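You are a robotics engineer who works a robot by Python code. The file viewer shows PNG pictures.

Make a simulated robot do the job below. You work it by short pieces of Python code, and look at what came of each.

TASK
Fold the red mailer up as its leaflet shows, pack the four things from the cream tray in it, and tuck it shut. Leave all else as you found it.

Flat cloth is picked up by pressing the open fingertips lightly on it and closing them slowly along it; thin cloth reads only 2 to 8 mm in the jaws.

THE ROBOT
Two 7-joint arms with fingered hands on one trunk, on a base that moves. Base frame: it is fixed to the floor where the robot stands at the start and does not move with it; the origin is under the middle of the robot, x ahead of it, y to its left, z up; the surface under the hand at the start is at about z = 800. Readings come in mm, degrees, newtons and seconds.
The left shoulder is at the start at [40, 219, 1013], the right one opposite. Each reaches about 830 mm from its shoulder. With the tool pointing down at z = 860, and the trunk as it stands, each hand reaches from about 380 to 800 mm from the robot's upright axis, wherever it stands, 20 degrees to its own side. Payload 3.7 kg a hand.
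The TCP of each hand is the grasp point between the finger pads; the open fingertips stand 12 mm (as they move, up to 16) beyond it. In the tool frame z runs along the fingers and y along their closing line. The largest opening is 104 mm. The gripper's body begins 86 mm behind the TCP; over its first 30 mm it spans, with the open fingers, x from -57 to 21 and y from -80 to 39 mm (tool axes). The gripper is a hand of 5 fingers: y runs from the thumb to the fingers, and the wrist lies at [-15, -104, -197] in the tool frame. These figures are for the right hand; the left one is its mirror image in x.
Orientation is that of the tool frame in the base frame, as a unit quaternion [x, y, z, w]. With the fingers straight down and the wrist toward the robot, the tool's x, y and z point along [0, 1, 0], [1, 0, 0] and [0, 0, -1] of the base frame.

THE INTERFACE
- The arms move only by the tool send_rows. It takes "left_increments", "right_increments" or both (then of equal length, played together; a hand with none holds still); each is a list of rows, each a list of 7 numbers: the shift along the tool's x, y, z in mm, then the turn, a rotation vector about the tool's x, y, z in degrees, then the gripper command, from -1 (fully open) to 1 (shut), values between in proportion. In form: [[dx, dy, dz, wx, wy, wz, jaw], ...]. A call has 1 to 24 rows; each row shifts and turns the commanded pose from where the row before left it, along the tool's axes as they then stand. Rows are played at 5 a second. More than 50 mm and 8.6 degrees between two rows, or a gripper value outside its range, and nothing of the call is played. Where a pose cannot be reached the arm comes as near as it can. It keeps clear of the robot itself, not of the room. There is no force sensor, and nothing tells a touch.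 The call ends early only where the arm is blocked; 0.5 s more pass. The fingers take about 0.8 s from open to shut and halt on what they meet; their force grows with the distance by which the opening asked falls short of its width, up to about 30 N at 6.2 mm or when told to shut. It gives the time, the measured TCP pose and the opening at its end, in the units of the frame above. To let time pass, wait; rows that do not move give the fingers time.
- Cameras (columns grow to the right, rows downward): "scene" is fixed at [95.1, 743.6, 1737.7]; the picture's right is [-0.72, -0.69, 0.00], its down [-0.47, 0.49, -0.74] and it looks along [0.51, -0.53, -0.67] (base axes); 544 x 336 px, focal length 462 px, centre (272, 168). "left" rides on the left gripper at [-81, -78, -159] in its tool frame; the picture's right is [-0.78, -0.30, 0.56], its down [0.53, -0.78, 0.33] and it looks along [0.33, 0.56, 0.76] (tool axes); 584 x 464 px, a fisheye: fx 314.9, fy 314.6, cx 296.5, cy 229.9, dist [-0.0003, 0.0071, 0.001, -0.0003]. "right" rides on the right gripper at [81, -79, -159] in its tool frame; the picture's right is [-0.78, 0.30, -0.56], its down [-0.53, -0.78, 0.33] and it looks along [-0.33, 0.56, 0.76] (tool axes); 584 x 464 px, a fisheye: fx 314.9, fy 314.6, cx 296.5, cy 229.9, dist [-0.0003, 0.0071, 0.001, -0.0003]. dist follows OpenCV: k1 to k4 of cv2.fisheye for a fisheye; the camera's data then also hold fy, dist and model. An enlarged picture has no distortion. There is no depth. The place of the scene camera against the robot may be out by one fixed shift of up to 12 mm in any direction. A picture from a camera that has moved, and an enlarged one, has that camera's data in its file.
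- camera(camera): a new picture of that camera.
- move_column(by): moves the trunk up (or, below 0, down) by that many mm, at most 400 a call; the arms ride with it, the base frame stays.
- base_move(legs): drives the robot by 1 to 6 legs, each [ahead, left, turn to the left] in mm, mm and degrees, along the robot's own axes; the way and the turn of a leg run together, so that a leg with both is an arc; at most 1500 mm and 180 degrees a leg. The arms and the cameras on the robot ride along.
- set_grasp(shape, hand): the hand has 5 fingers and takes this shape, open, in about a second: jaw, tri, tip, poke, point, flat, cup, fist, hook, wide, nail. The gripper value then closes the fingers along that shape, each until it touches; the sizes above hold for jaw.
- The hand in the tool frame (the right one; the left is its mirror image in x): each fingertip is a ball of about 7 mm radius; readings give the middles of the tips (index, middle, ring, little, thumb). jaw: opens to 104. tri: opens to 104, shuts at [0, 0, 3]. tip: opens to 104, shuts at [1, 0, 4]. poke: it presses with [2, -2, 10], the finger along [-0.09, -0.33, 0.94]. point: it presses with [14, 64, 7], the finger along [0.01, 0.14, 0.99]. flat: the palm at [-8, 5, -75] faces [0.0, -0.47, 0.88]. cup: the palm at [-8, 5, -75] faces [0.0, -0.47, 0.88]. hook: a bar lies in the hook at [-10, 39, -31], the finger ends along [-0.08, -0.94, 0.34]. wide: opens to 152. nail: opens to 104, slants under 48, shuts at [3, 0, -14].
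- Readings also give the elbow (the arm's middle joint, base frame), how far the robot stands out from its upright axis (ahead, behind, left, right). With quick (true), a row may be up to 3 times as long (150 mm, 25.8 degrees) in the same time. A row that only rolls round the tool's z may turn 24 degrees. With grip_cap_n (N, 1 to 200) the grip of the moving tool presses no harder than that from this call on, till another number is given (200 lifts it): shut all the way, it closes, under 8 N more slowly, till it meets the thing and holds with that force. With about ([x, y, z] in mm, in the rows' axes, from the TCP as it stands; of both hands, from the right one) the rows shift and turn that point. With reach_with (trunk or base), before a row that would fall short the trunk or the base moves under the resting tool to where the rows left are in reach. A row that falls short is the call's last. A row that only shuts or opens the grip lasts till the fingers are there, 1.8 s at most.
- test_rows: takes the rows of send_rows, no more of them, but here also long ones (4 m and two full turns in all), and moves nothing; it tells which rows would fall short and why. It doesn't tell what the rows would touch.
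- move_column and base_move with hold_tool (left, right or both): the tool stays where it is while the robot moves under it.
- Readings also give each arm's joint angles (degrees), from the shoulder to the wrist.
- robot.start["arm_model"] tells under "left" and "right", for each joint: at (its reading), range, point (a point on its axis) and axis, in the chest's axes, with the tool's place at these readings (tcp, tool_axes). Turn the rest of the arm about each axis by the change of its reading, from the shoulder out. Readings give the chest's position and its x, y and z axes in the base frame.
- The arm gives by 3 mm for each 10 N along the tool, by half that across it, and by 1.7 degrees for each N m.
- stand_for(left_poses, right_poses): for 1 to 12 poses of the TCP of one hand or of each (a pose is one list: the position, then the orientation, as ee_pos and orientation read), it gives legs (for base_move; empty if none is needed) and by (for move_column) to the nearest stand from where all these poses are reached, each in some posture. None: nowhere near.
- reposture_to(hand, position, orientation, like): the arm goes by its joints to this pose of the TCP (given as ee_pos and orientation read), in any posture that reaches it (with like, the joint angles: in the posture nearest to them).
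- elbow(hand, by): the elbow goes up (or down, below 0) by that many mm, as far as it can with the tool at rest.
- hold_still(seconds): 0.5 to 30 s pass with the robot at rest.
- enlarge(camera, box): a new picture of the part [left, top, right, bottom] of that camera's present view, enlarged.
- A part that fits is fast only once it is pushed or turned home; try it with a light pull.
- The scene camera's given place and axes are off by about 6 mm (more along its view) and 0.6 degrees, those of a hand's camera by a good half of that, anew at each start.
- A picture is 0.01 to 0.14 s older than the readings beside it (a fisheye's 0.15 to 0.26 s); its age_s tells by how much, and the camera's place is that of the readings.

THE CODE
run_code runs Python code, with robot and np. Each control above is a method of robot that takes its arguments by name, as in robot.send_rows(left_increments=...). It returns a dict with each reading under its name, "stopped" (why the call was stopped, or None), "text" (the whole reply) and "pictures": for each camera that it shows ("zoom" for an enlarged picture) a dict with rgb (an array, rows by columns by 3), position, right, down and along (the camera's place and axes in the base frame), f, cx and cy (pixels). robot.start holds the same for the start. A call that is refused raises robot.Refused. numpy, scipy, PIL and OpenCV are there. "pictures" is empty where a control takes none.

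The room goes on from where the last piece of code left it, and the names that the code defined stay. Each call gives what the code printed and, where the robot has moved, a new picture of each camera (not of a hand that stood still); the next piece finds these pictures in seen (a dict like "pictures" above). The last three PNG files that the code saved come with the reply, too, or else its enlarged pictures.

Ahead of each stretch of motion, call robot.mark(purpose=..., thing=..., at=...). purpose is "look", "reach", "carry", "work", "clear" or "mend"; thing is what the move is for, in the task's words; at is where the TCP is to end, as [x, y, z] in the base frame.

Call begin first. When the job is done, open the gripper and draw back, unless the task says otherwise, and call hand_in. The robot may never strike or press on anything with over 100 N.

Request:
begin()

```text
The code runs in /workdir/runs/start0.
t: 0.0
left_ee_pos: [463.0, 334.9, 944.8]
left_orientation: [0.708, 0.707, 0.0, 0.0]
left_grip_width: 103.4
left_shape: jaw
left_fingertips: [[-6.5, 58.2, 3.5], [11.0, 58.9, 4.4], [27.8, 59.1, -0.5], [42.9, 57.2, -18.4], [0.0, -59.5, 2.2]]
left_joint angles: [61.2, 61.6, -25.4, 114.0, 66.8, -101.5, 33.7]
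left_elbow: [189.5, 494.1, 953.4]
right_ee_pos: [596.9, -107.7, 924.2]
right_orientation: [0.707, 0.707, -0.001, 0.001]
right_grip_width: 103.6
right_shape: jaw
right_fingertips: [[6.2, 57.8, 3.3], [-10.7, 59.0, 4.9], [-27.5, 58.9, -0.1], [-42.6, 57.1, -19.2], [-0.4, -58.6, 2.0]]
right_joint angles: [86.9, 26.0, -64.5, 86.0, -125.7, 91.9, -128.8]
right_elbow: [335.7, -343.1, 1007.4]
trunk travel left (down, up): [-250.0, 221.0]
robot x, y, heading: [3.0, 0.6, 0.3]
stands out: [673.0, 419.0, 574.0, 418.0]
chest position: [1.6, 1.7, 1011.5]
chest axes: [[1.0, 0.0, -0.0018], [0.0, 1.0, -0.0011], [0.0018, 0.0011, 1.0]]
at 0 s; pictures: scene, right, left
```

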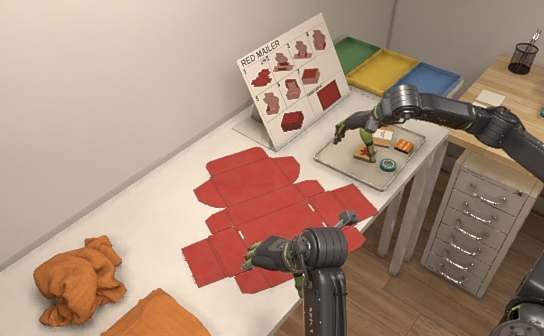

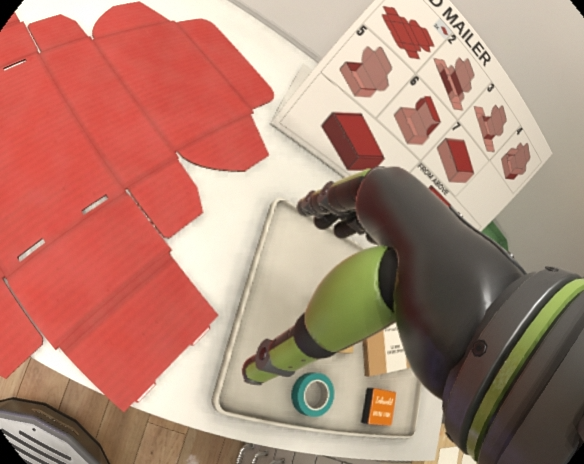

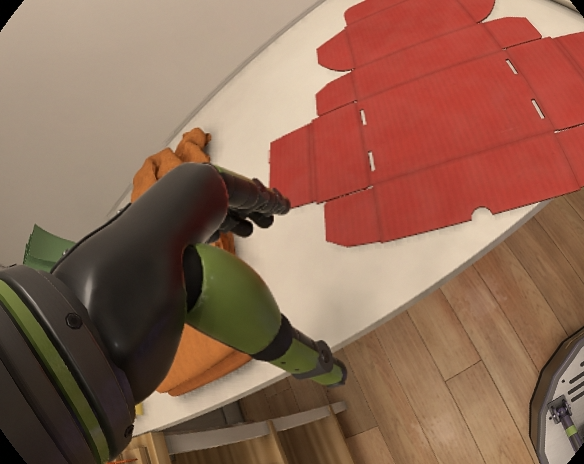

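```python
import json
print(robot.start.keys())
print(robot.start["arm_model"])
for k,v in robot.start['pictures'].items():
    print(k,{a:b for a,b in v.items() if a!='rgb'})
r=robot.enlarge(camera='scene',box=[230,5,360,155])
from PIL import Image
Image.fromarray(r['pictures']['zoom']['rgb']).save('a.png')
print({a:b for a,b in r['pictures']['zoom'].items() if a!='rgb'}, r['pictures']['zoom']['rgb'].shape)
r=robot.enlarge(camera='right',box=[290,0,560,240])
Image.fromarray(r['pictures']['zoom']['rgb']).save('b.png')
r=robot.enlarge(camera='scene',box=[305,105,440,205])
Image.fromarray(r['pictures']['zoom']['rgb']).save('c.png')
```

```text
dict_keys(['stopped', 'text', 't', 'left_ee_pos', 'left_orientation', 'left_grip_width', 'left_shape', 'left_fingertips', 'left_joint angles', 'left_elbow', 'right_ee_pos', 'right_orientation', 'right_grip_width', 'right_shape', 'right_fingertips', 'right_joint angles', 'right_elbow', 'trunk travel left (down, up)', 'robot x, y, heading', 'stands out', 'chest position', 'chest axes', 'pictures', 'arm_model'])
{'left': {'at': [61.19, 61.65, -25.36, 114.03, 66.82, -101.53, 33.73], 'range': [[-66.0, 170.0], [-23.0, 147.0], [-147.0, 147.0], [2.0, 144.0], [-164.0, 164.0], [-115.0, 115.0], [-172.0, 172.0]], 'point': [[38.2, 149.5, 0.8], [38.2, 218.0, 0.9], [77.8, 301.8, -20.7], [185.6, 493.2, -58.9], [249.0, 456.5, 2.9], [354.3, 348.1, 132.4], [387.5, 348.1, 88.6]], 'axis': [[0.0, -1.0, -0.0011], [0.4803, -0.0009, 0.8771], [-0.4165, -0.8803, 0.2271], [0.4917, -0.4283, -0.7581], [-0.5287, 0.5449, -0.6508], [-0.4425, -0.8312, -0.3366], [-0.604, -0.0012, 0.797]], 'slides': [False, False, False, False, False, False, False], 'tcp': [459.2, 333.3, -64.5], 'tool_axes': [[-0.0001, 1.0, 0.0014], [1.0, 0.0001, 0.0028], [0.0028, 0.0014, -1.0]]}, 'right':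 {'at': [86.92, 26.04, -64.48, 86.04, -125.66, 91.95, -128.82], 'range': [[-66.0, 170.0], [-23.0, 147.0], [-147.0, 147.0], [2.0, 144.0], [-164.0, 164.0], [-115.0, 115.0], [-172.0, 172.0]], 'point': [[38.2, -151.7, 0.5], [38.2, -220.2, 0.4], [123.6, -262.0, -4.1], [331.2, -343.3, -6.3], [393.4, -280.2, 30.3], [488.7, -125.3, 111.2], [521.9, -125.2, 67.3]], 'axis': [[0.0, -1.0, -0.0011], [-0.0519, 0.0011, -0.9987], [0.8973, -0.4389, -0.0471], [-0.1421, -0.3881, 0.9106], [0.4789, 0.7782, 0.4064], [-0.621, 0.6275, -0.4697], [0.6038, 0.0009, -0.7971]], 'slides': [False, False, False, False, False, False, False], 'tcp': [593.7, -110.1, -85.8], 'tool_axes': [[0.0, 1.0, 0.0012], [1.0, 0.0, 0.0025], [0.0025, 0.0012, -1.0]]}}
scene {'position': array([  95.1,  743.6, 1737.7]), 'right': array([-0.7223, -0.6916,  0.    ]), 'down': array([-0.4663,  0.487 , -0.7385]), 'along': array([ 0.5107, -0.5334, -0.6743]), 'f': 461.6, 'cx': 272.0, 'cy': 168.0, 'age_s': 0.017}
right {'position': array([ 516.8,  -26.1, 1083.3]), 'right': array([ 0.2968, -0.775 ,  0.558 ]), 'down': array([-0.7769, -0.5358, -0.3308]), 'along': array([ 0.5553, -0.3354, -0.7611]), 'f': 314.9, 'cx': 296.5, 'cy': 229.9, 'fy': 314.6, 'dist': array([-0.0003,  0.0071,  0.001 , -0.0003]), 'model': 'fisheye', 'age_s': 0.229}
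left {'position': array([ 383.7,  253.4, 1105. ]), 'right': array([-0.2947, -0.777 , -0.5563]), 'down': array([-0.7774,  0.5334, -0.3333]), 'along': array([ 0.5558,  0.3343, -0.7612]), 'f': 314.9, 'cx': 296.5, 'cy': 229.9, 'fy': 314.6, 'dist': array([-0.0003,  0.0071,  0.001 , -0.0003]), 'model': 'fisheye', 'age_s': 0.218}
{'position': array([  95.1,  743.6, 1737.7]), 'right': array([-0.7223, -0.6916,  0.    ]), 'down': array([-0.4663,  0.487 , -0.7385]), 'along': array([ 0.5107, -0.5334, -0.6743]), 'f': 1033.9, 'cx': 220.5, 'cy': 365.1, 'age_s': 0.017} (336, 544, 3)
at 0 s; pictures: a.png, b.png, c.png
```

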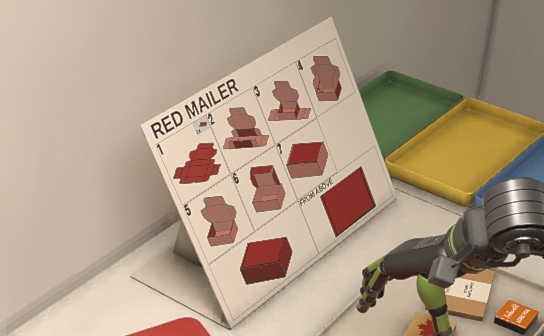

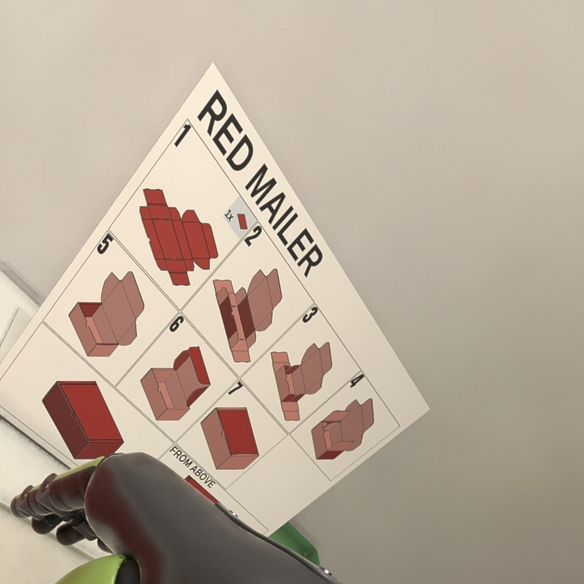

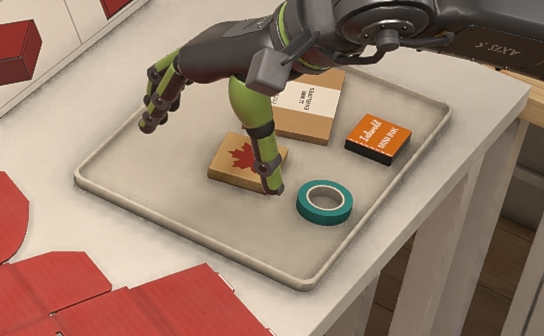

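```python
import cv2
def Z(cam,box,name=None,scale=1):
    r=robot.enlarge(camera=cam,box=box)
    p=r['pictures']['zoom']
    if name:
        im=Image.fromarray(p['rgb'])
        if scale!=1: im=im.resize((int(im.width*scale),int(im.height*scale)),Image.LANCZOS)
        im.save(name)
    return p
p1=Z('right',[375,0,485,110])
p2=Z('right',[440,75,550,185])
p3=Z('right',[335,35,445,145])
for p,n in zip([p1,p2,p3],'abc'):
    im=Image.fromarray(p['rgb']).resize((1000,1000),Image.LANCZOS).rotate(45,expand=False)
    im.save(n+'.png')
```

```text
at 0 s; pictures: a.png, b.png, c.png
```

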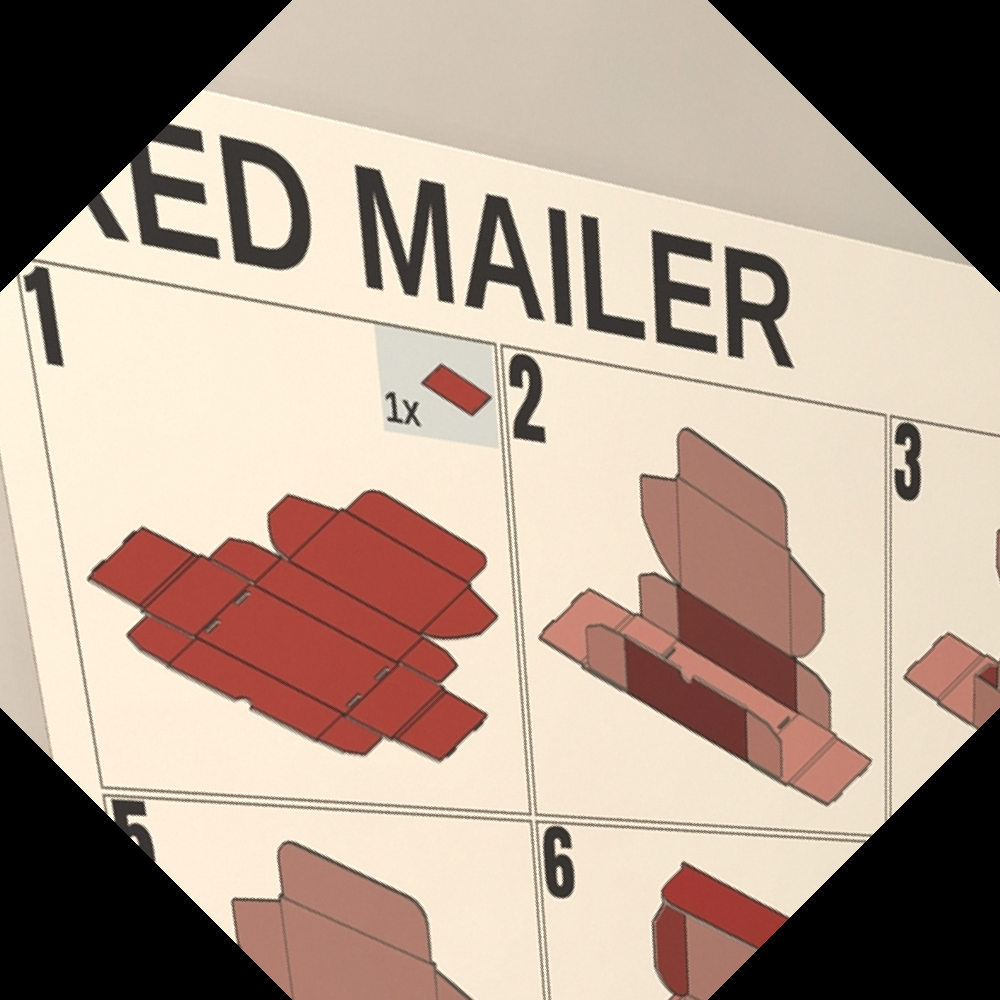

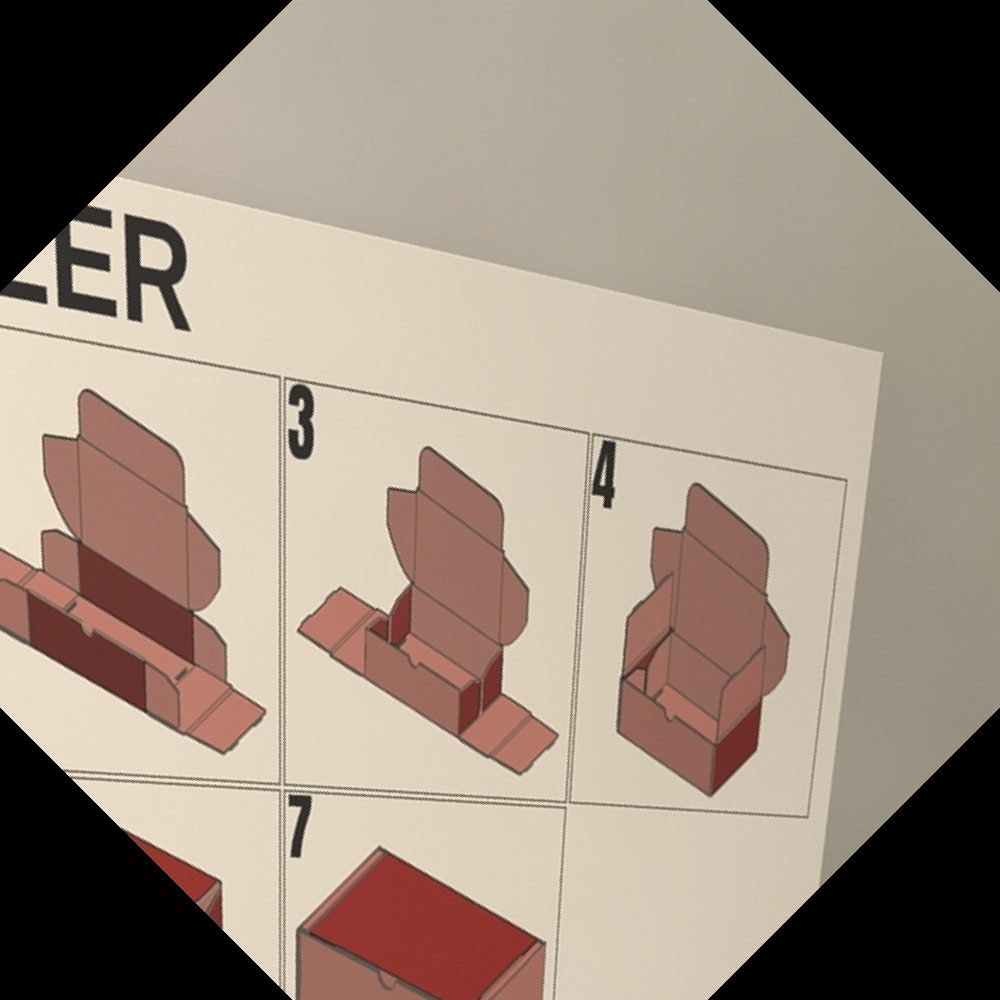

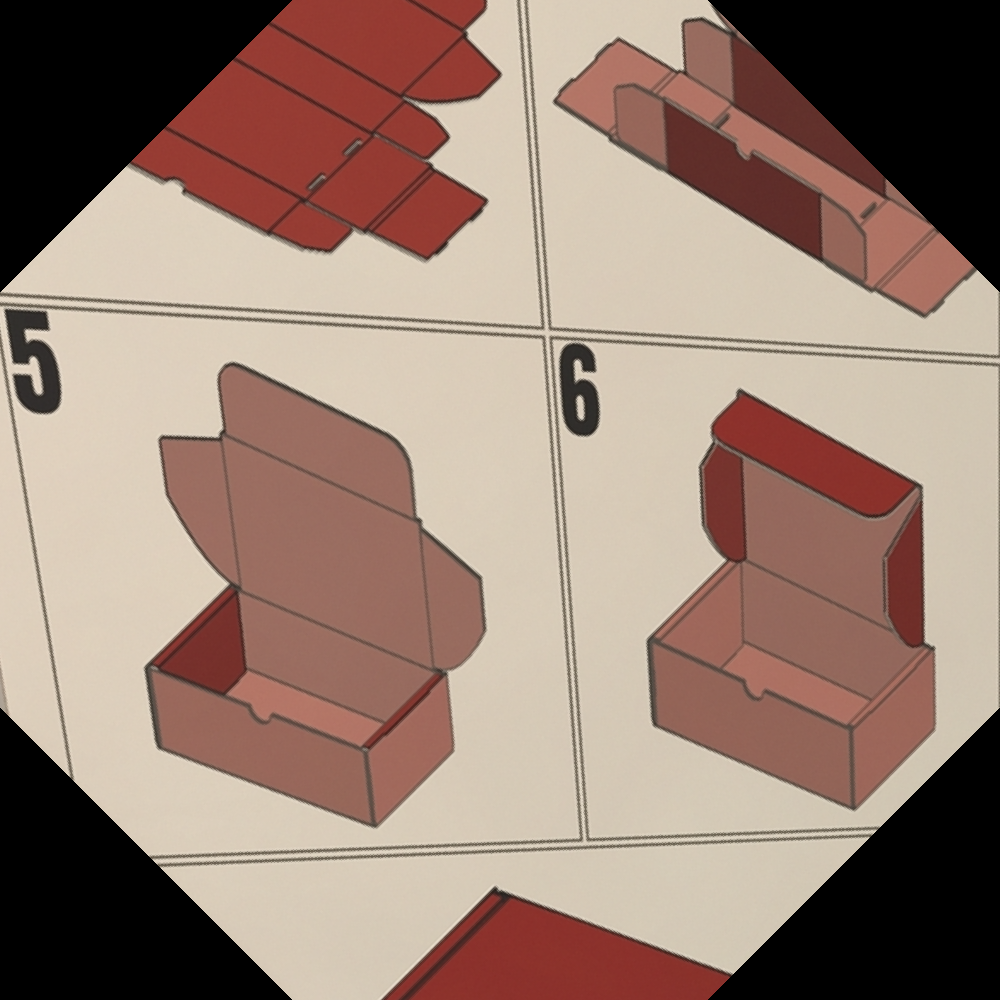

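```python
from scipy.spatial.transform import Rotation as Rot
def proj(p,P):
    P=np.asarray(P,float); d=P-p['position']
    x=d@p['right']; y=d@p['down']; z=d@p['along']
    if p.get('model')=='fisheye':
        r=np.hypot(x,y); th=np.arctan2(r,z); k=p['dist']
        thd=th*(1+k[0]*th**2+k[1]*th**4+k[2]*th**6+k[3]*th**8)
        s=thd/np.maximum(r,1e-9)
        return np.stack([p['cx']+p['f']*x*s,p['cy']+p['fy']*y*s],-1)
    z=np.where(z>1e-6,z,1e-6)
    return np.stack([p['cx']+p['f']*x/z,p['cy']+p.get('fy',p['f'])*y/z],-1)
def ray(p,uv):
    u,v=uv
    x=(u-p['cx'])/p['f']; y=(v-p['cy'])/p.get('fy',p['f'])
    if p.get('model')=='fisheye':
        thd=np.hypot(x,y); th=thd; k=p['dist']
        for i in range(20): th=thd/(1+k[0]*th**2+k[1]*th**4+k[2]*th**6+k[3]*th**8)
        d=np.array([np.sin(th)*x/thd,np.sin(th)*y/thd,np.cos(th)])
    else: d=np.array([x,y,1.])
    d=d[0]*p['right']+d[1]*p['down']+d[2]*p['along']
    return d/np.linalg.norm(d)
def onz(p,uv,z):
    d=ray(p,uv); return p['position']+d*(z-p['position'][2])/d[2]
def tri(obs):
    A=np.zeros((3,3));b=np.zeros(3)
    for p,uv in obs:
        d=ray(p,uv);M=np.eye(3)-np.outer(d,d);A+=M;b+=M@p['position']
    X=np.linalg.solve(A,b)
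    return X,[float(np.linalg.norm(np.cross(X-p['position'],ray(p,uv)))) for p,uv in obs]
def ortho(p,z,x0,x1,y0,y1,s=1.5,grid=50):
    # up = +x, left = +y
    xs=np.arange(x1,x0,-1/s); ys=np.arange(y1,y0,-1/s)
    X,Y=np.meshgrid(xs,ys,indexing='ij')
    uv=proj(p,np.stack([X,Y,np.full_like(X,z)],-1)).astype(np.float32)
    im=cv2.remap(p['rgb'],uv[...,0],uv[...,1],cv2.INTER_CUBIC)
    if grid:
        for x in range(int(np.ceil(x0/grid)*grid),int(x1),grid):
            r=int(round((x1-x)*s)); cv2.line(im,(0,r),(12,r),(0,0,255),1); cv2.putText(im,str(x),(14,r+4),0,0.4,(0,0,255),1)
            for y in range(int(np.ceil(y0/grid)*grid),int(y1),grid):
                cv2.drawMarker(im,(int(round((y1-y)*s)),r),(0,255,255),cv2.MARKER_CROSS,5,1)
        for y in range(int(np.ceil(y0/grid)*grid),int(y1),grid):
            c=int(round((y1-y)*s)); cv2.putText(im,str(y),(c-12,12),0,0.4,(0,0,255),1)
    return im
S0=robot.start['pictures']
pS=Z('scene',[170,135,385,305])
pL=Z('left',[260,0,584,270])
pR=Z('right',[0,0,290,420])
for p,n in zip([pS,S0['left'],S0['right']],'abc'):
    Image.fromarray(ortho(p,800,350,900,-250,450)).save(n+'.png')
```

```text
at 0 s; pictures: a.png, b.png, c.png
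```

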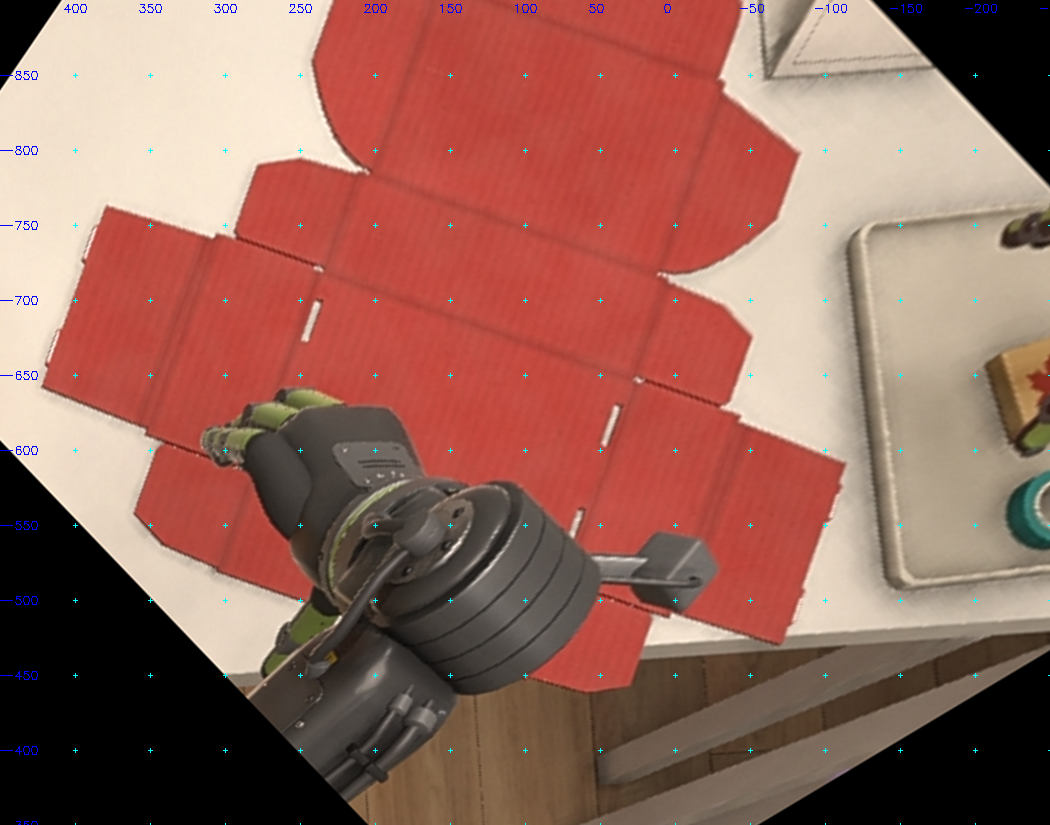

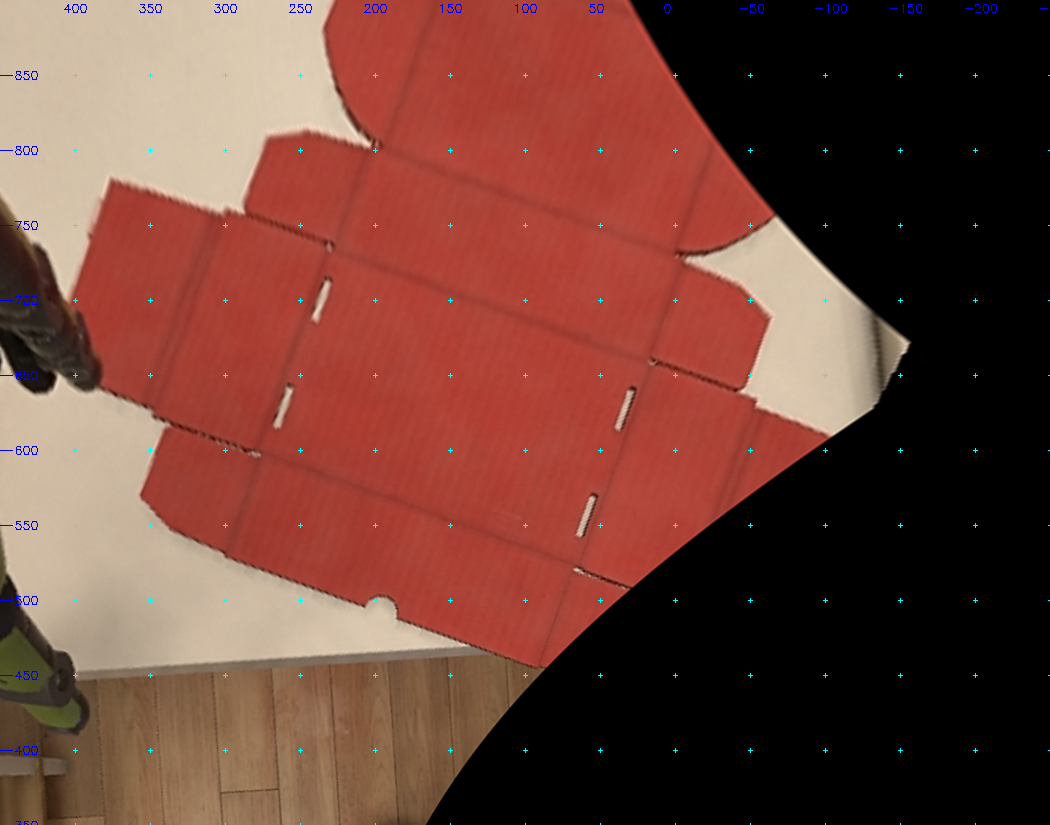

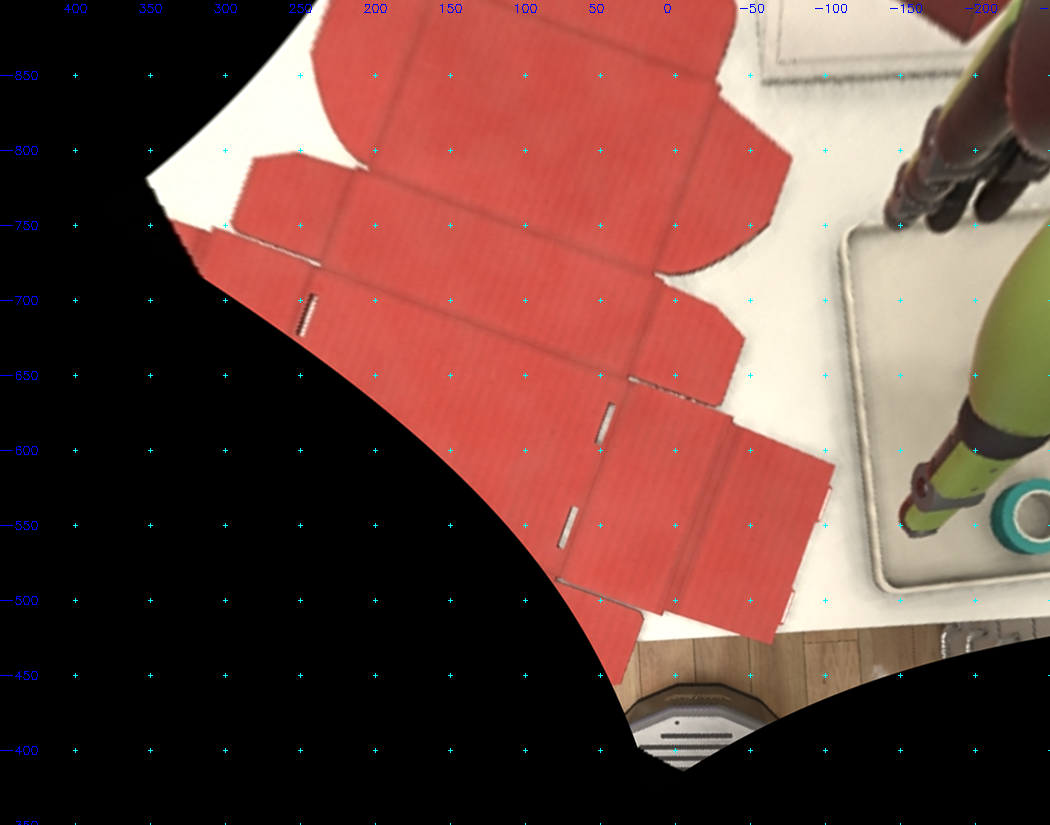

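```python
def Zat(cam,P,half,ref=None):
    p=(ref or cur)[cam]; uv=proj(p,P); H,W=p['rgb'].shape[:2]
    hw=half; hh=half if cam!='scene' else half*336/544
    box=[int(max(0,uv[0]-hw)),int(max(0,uv[1]-hh)),int(min(W,uv[0]+hw)),int(min(H,uv[1]+hh))]
    return Z(cam,box)
cur=S0
ims=[]
tiles={}
for cam,h in [('scene',45),('left',45),('right',60)]:
    row=[]
    for P in [(690,243,803),(620,42,803),(550,68,803)]:
        p=Zat(cam,P,h); tiles[cam,P]=p
        row.append(ortho(p,803,P[0]-45,P[0]+45,P[1]-45,P[1]+45,s=4,grid=10000))
    ims.append(np.hstack(row))
Image.fromarray(np.vstack(ims)).save('a.png')
```

```text
at 0 s; pictures: a.png
```

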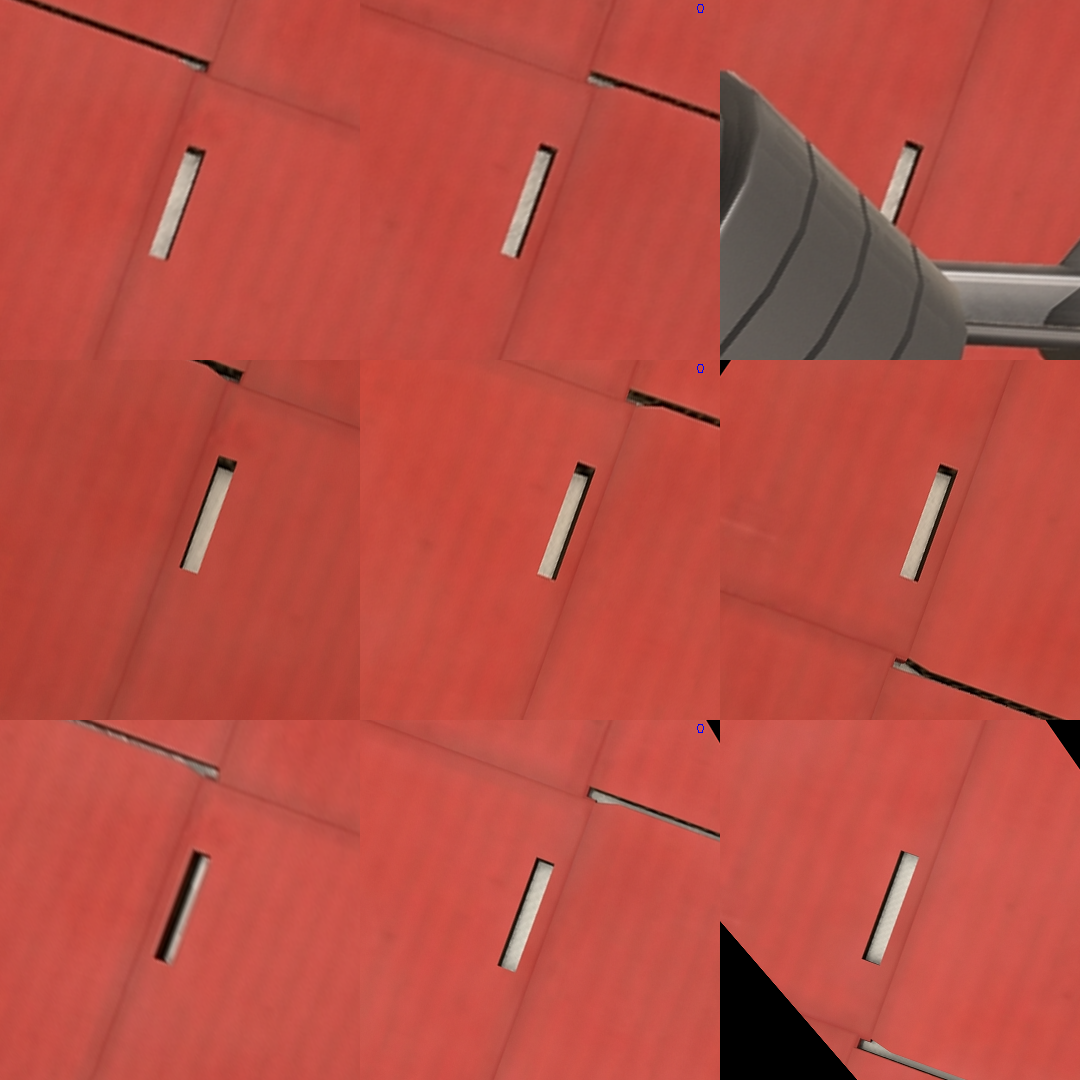

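```python
Ps=[(690,243,803),(620,42,803),(550,68,803)]
pix={('scene',0):[(197,148),(158,257)],('scene',1):[(549,146),(510,255)],('scene',2):[(914,143),None],
('left',0):[(228,458),(189,570)],('left',1):[(586,465),(547,577)],('left',2):[(948,467),(909,578)],
('right',0):[(202,852),(163,961)],('right',1):[(545,860),(507,968)],('right',2):[(910,853),(871,961)]}
obs={}
for (cam,i),l in pix.items():
    for j,q in enumerate(l):
        if q is None: continue
        P=Ps[i]; c=q[0]-360*i; r=q[1]-360*['scene','left','right'].index(cam)
        W=np.array([P[0]+45-r/4,P[1]+45-c/4,803])
        obs.setdefault((i,j),{})[cam]=(S0[cam],proj(S0[cam],W))
for k,o in obs.items():
    print(k,np.round(tri(list(o.values()))[0],1),np.round(tri(list(o.values()))[1],1),'LR',np.round(tri([o['left'],o['right']])[0],1),np.round(tri([o['left'],o['right']])[1],1))
def mosaic(cam,z,x0,x1,y0,y1,s=1.5,step=150,half=50,grid=50):
    xs=np.arange(x1,x0,-1/s); ys=np.arange(y1,y0,-1/s)
    X,Y=np.meshgrid(xs,ys,indexing='ij'); PP=np.stack([X,Y,np.full_like(X,z)],-1)
    out=ortho(cur[cam],z,x0,x1,y0,y1,s,grid=0); best=np.full(X.shape,0.98)
    H,W=cur[cam]['rgb'].shape[:2]
    for x in np.arange(x0+step/2,x1+step/2,step):
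        for y in np.arange(y0+step/2,y1+step/2,step):
            uv=proj(cur[cam],(x,y,z))
            if not(5<uv[0]<W-5 and 5<uv[1]<H-5): continue
            p=Zat(cam,(x,y,z),half); uv=proj(p,PP).astype(np.float32); h,w=p['rgb'].shape[:2]
            d=np.maximum(abs(uv[...,0]/w*2-1),abs(uv[...,1]/h*2-1))
            im=cv2.remap(p['rgb'],uv[...,0],uv[...,1],cv2.INTER_LINEAR)
            m=d<best; out[m]=im[m]; best[m]=d[m]
    return out
def gridon(im,x0,x1,y0,y1,s,grid=50):
    im=im.copy()
    for x in range(int(np.ceil(x0/grid)*grid),int(x1),grid):
        r=int(round((x1-x)*s)); cv2.putText(im,str(x),(2,r+4),0,0.4,(0,0,255),1)
        for y in range(int(np.ceil(y0/grid)*grid),int(y1),grid):
            cv2.drawMarker(im,(int(round((y1-y)*s)),r),(0,255,255),cv2.MARKER_CROSS,5,1)
    for y in range(int(np.ceil(y0/grid)*grid),int(y1),grid):
        c=int(round((y1-y)*s)); cv2.putText(im,str(y),(c-12,12),0,0.4,(0,0,255),1)
    return im
M=mosaic('scene',803,400,1150,-500,750,s=1.2,step=150,half=70)
Image.fromarray(gridon(M,400,1150,-500,750,1.2)).save('a.png')
```

```text
(0, 0) [700.9 235.  805.5] [5.4 5.8 0.6] LR [698.5 231.2 811.6] [1.9 1.9]
(0, 1) [674.  244.7 805.2] [5.4 5.8 0.7] LR [671.9 240.7 811.4] [1.7 1.7]
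(1, 0) [628.   39.9 809.7] [4.4 4.5 1. ] LR [627.1  38.8 814.4] [1.7 1.7]
(1, 1) [601.5  49.1 809.1] [4.5 4.6 0.6] LR [600.9  47.9 814. ] [1.4 1.4]
(2, 0) [560.7  63.8 808.3] [4.7 4.6 0.2] LR [561.   62.6 813.3] [0.9 0.9]
(2, 1) [534.7  71.9 813.1] [0.6 0.6] LR [534.7  71.9 813.1] [0.6 0.6]
at 0 s; pictures: a.png
```

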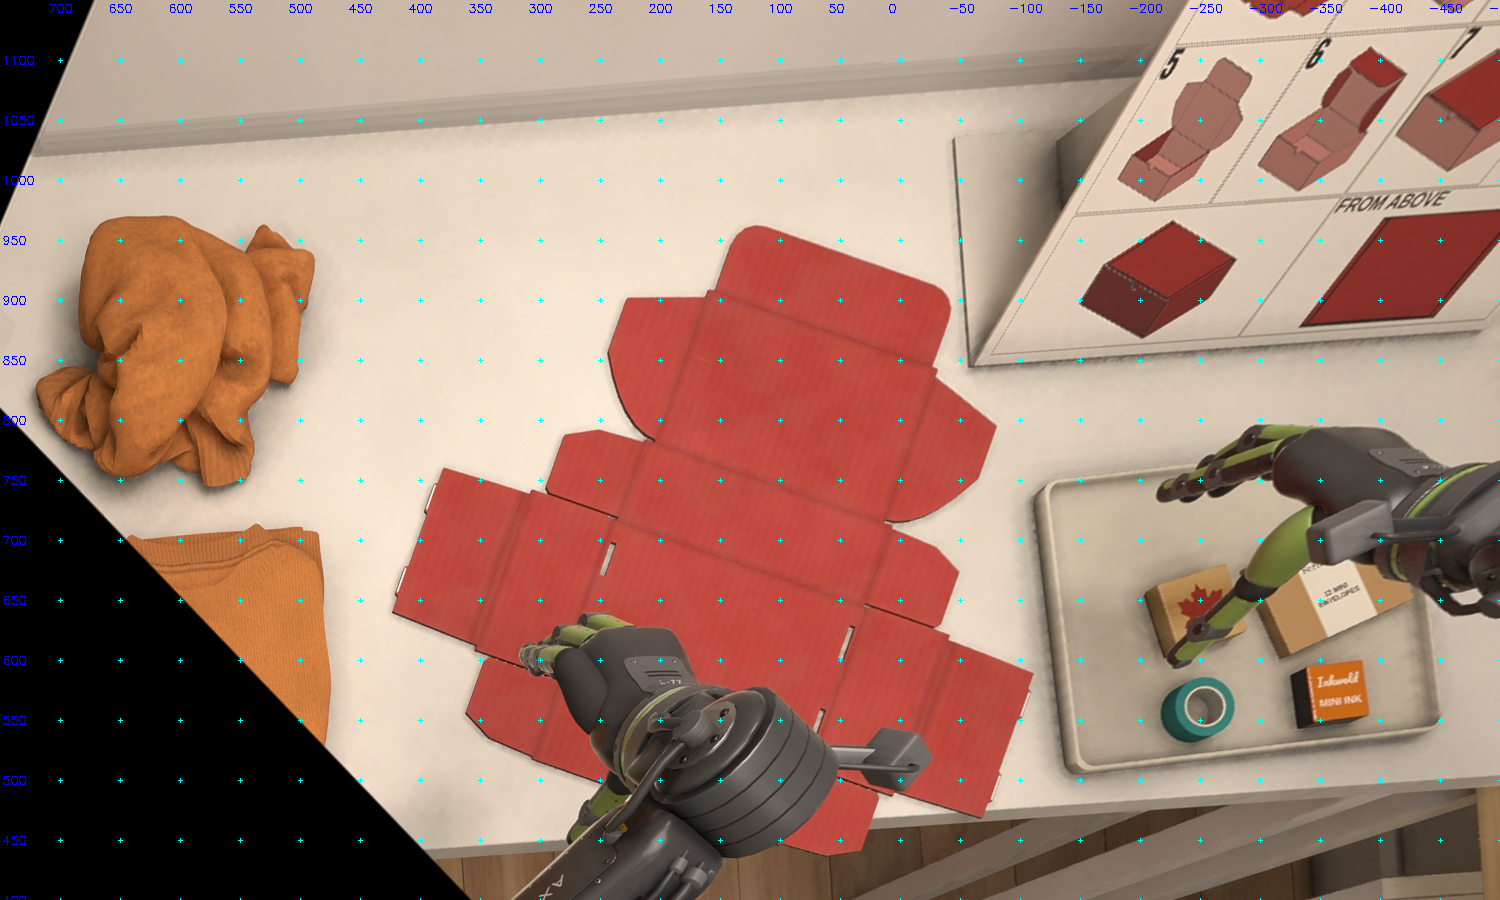

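```python
a=Z('left',[310,190,400,260]); b=Z('right',[90,330,190,420]); c=Z('left',[440,170,540,240]); d=Z('right',[150,130,260,240])
def tile(ps,h=560):
    ims=[cv2.resize(p['rgb'] if isinstance(p,dict) else p,None,fx=h/(p['rgb'] if isinstance(p,dict) else p).shape[0],fy=h/(p['rgb'] if isinstance(p,dict) else p).shape[0],interpolation=cv2.INTER_CUBIC)[:h] for p in ps]
    return np.hstack(ims)
Image.fromarray(tile([a,b])).save('a.png')
Image.fromarray(tile([c,d])).save('b.png')
e=Z('scene',[175,235,255,300]); f=Z('scene',[185,150,265,215])
Image.fromarray(tile([e,f],450)).save('c.png')
```

```text
at 0 s; pictures: a.png, b.png, c.png
```

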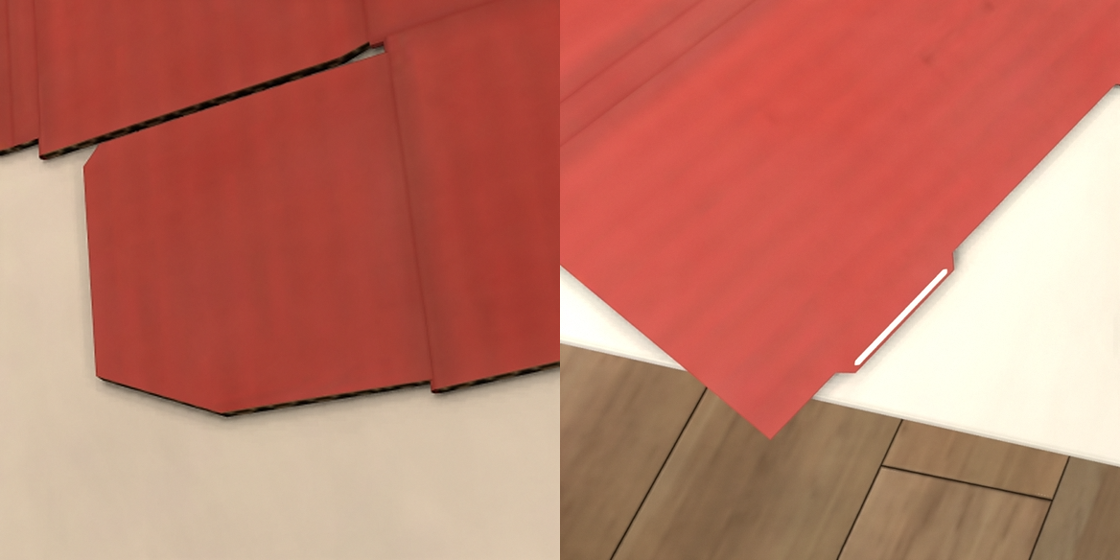

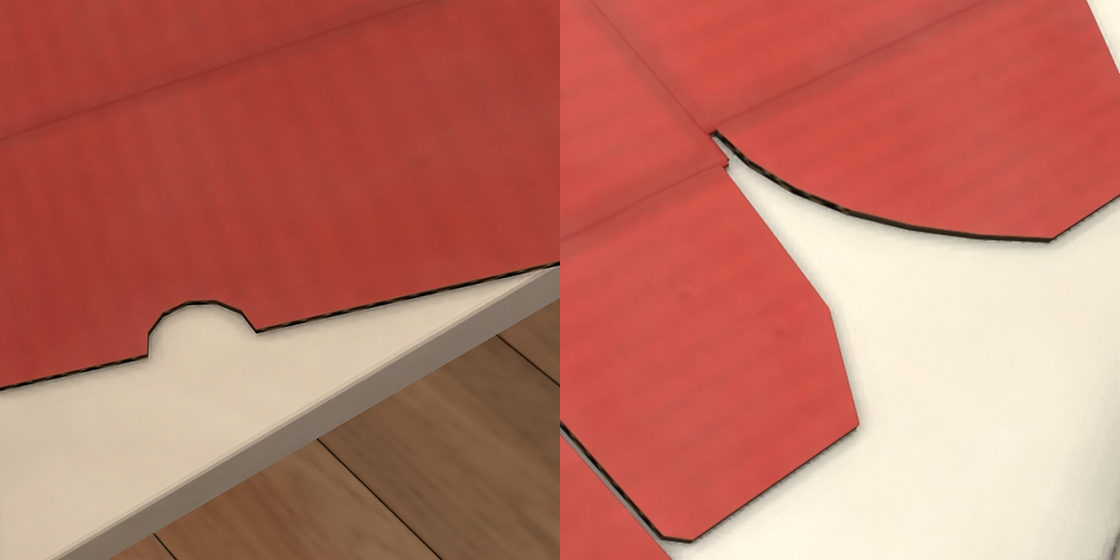

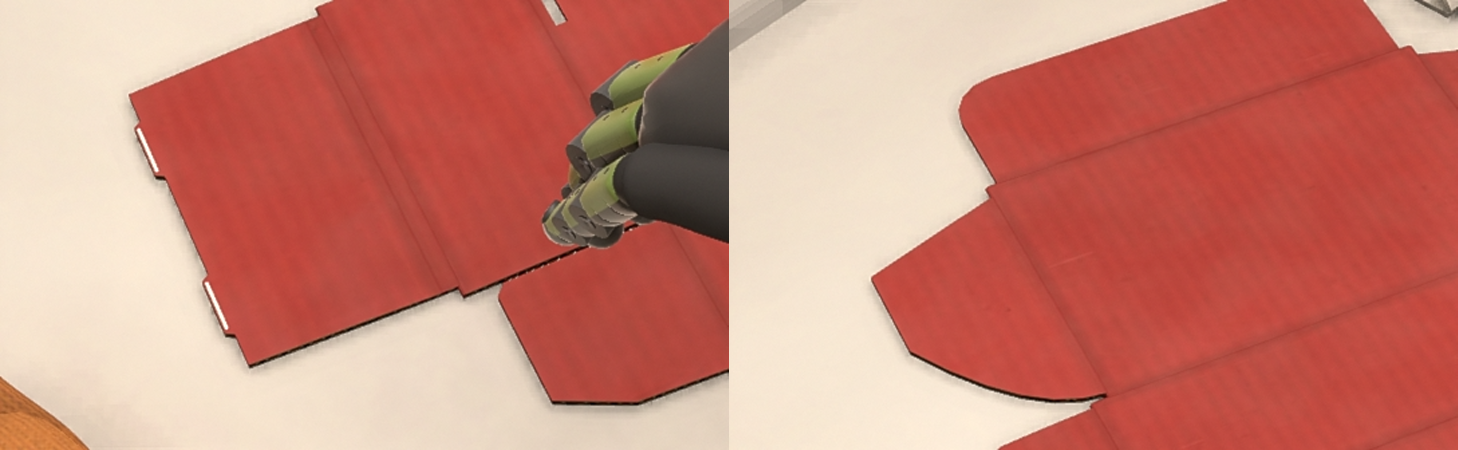

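```python
def rotmosaic(cam,O,ang,z,u0,u1,v0,v1,s=2,step=130,half=55):
    U=np.array([np.cos(ang),np.sin(ang),0]);V=np.array([-np.sin(ang),np.cos(ang),0])
    us=np.arange(u1,u0,-1/s); vs=np.arange(v1,v0,-1/s)
    A,B=np.meshgrid(us,vs,indexing='ij'); O=np.array([O[0],O[1],z]); PP=O+A[...,None]*U+B[...,None]*V
    uv=proj(cur[cam],PP).astype(np.float32)
    out=cv2.remap(cur[cam]['rgb'],uv[...,0],uv[...,1],cv2.INTER_CUBIC); best=np.full(A.shape,0.98)
    H,W=cur[cam]['rgb'].shape[:2]
    for a in np.arange(u0+step/2,u1+step/2,step):
        for b in np.arange(v0+step/2,v1+step/2,step):
            P=O+a*U+b*V; uv=proj(cur[cam],P)
            if not(5<uv[0]<W-5 and 5<uv[1]<H-5): continue
            p=Zat(cam,P,half); uv=proj(p,PP).astype(np.float32); h,w=p['rgb'].shape[:2]
            d=np.maximum(abs(uv[...,0]/w*2-1),abs(uv[...,1]/h*2-1))
            im=cv2.remap(p['rgb'],uv[...,0],uv[...,1],cv2.INTER_LINEAR)
            m=d<best; out[m]=im[m]; best[m]=d[m]
    return out
O0=(616,152); a0=np.radians(-18.9)
M=rotmosaic('scene',O0,a0,803,-160,360,-280,280,s=2)
Image.fromarray(gridon(M,-160,360,-280,280,2)).save('a.png')
a=Z('left',[220,165,310,255]); b=Z('left',[280,320,360,400]); c=Z('right',[285,165,385,265]); d=Z('right',[230,320,310,400])
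Image.fromarray(np.vstack([tile([a,b],500),tile([c,d],500)])).save('b.png')
e=Z('scene',[325,110,385,170]); f=Z('scene',[232,235,312,305])
Image.fromarray(tile([e,f],450)).save('c.png')
```

```text
at 0 s; pictures: a.png, b.png, c.png
```

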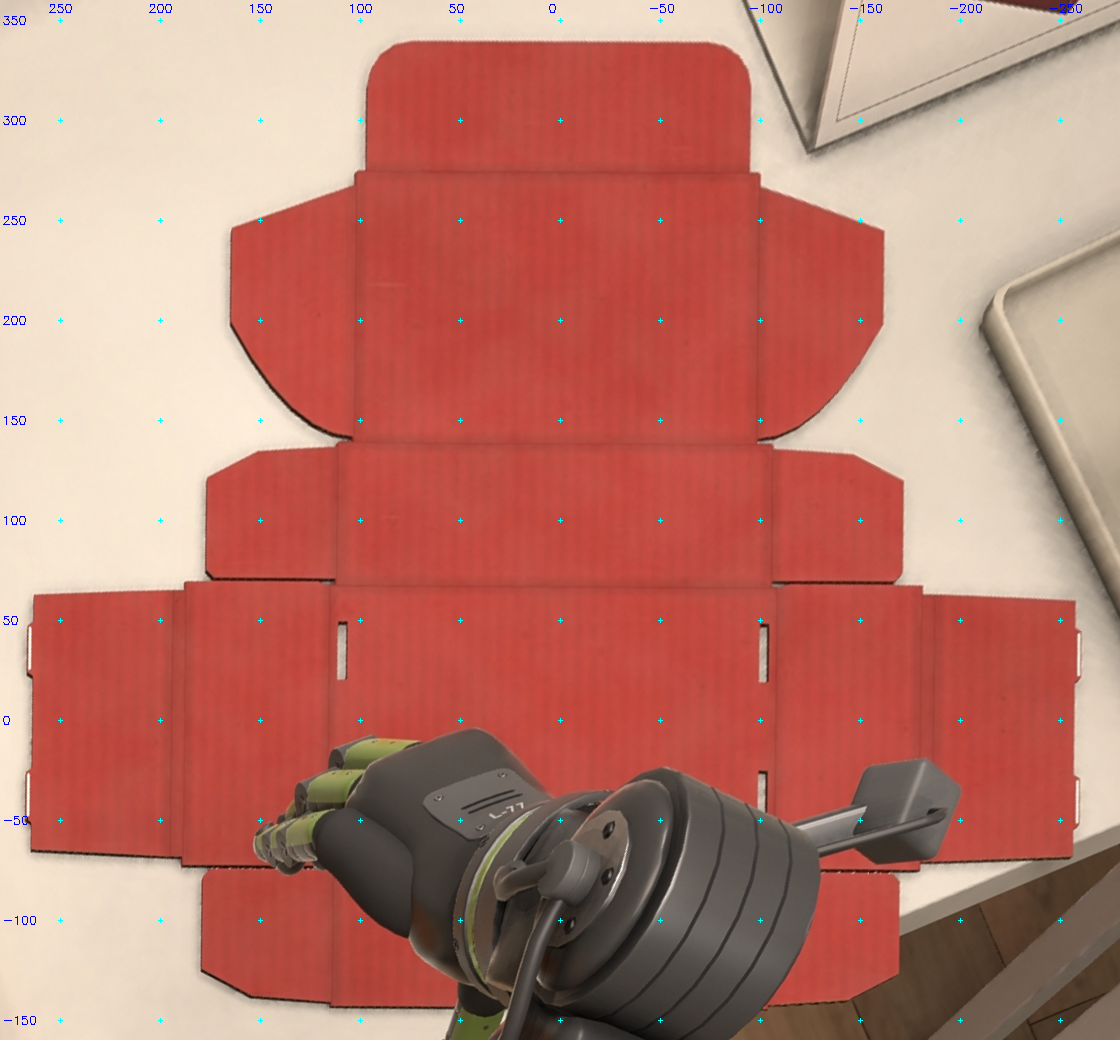

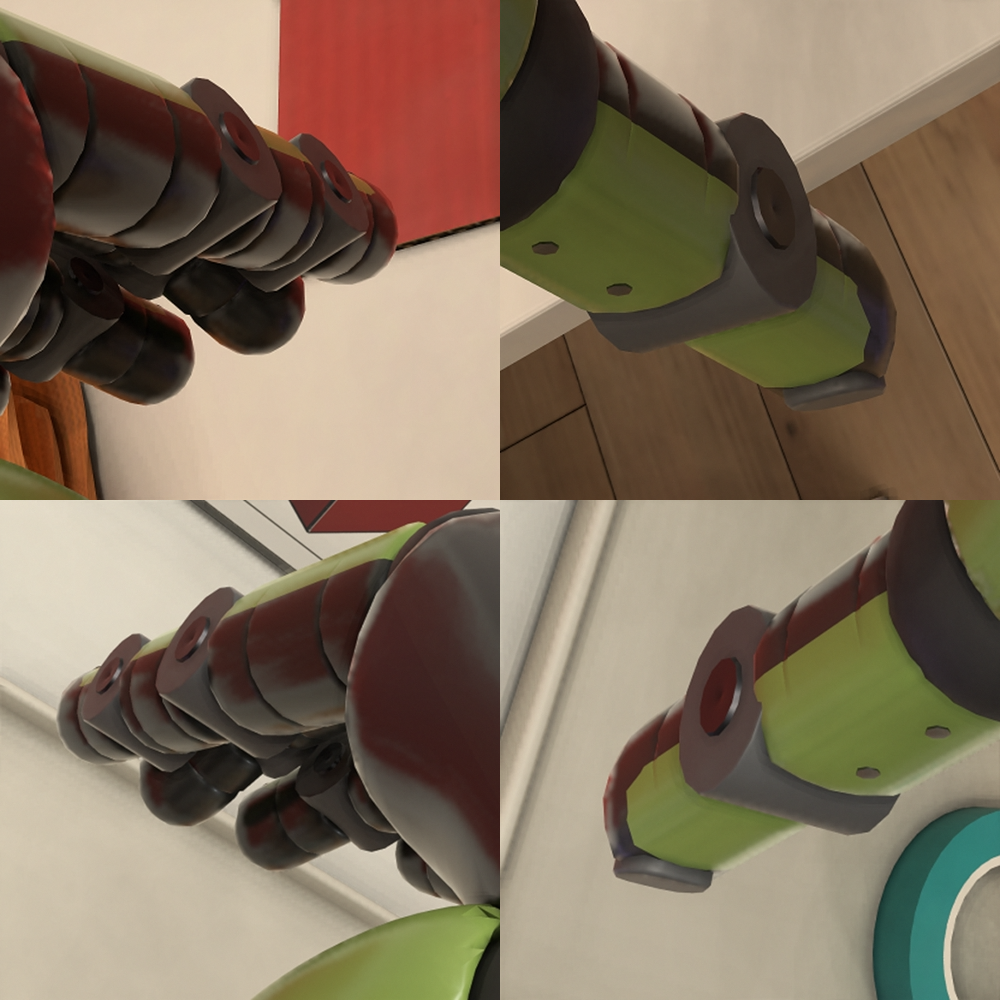

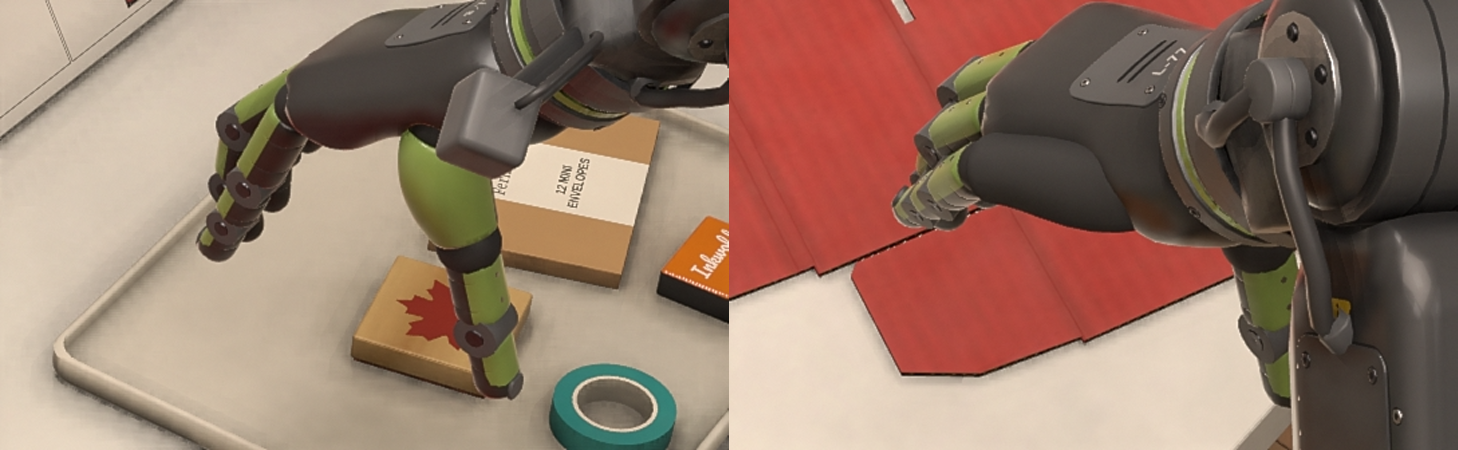

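```python
a=Z('left',[100,300,400,464]); b=Z('left',[400,230,584,464]); c=Z('right',[0,340,330,464])
Image.fromarray(tile([a,b],600)).save('a.png')
o1=ortho(S0['left'],100,-200,800,-500,900,s=0.7,grid=100); o2=ortho(S0['right'],100,-200,800,-500,900,s=0.7,grid=100)
Image.fromarray(o1).save('b.png');Image.fromarray(o2).save('c.png')
```

```text
at 0 s; pictures: a.png, b.png, c.png
```

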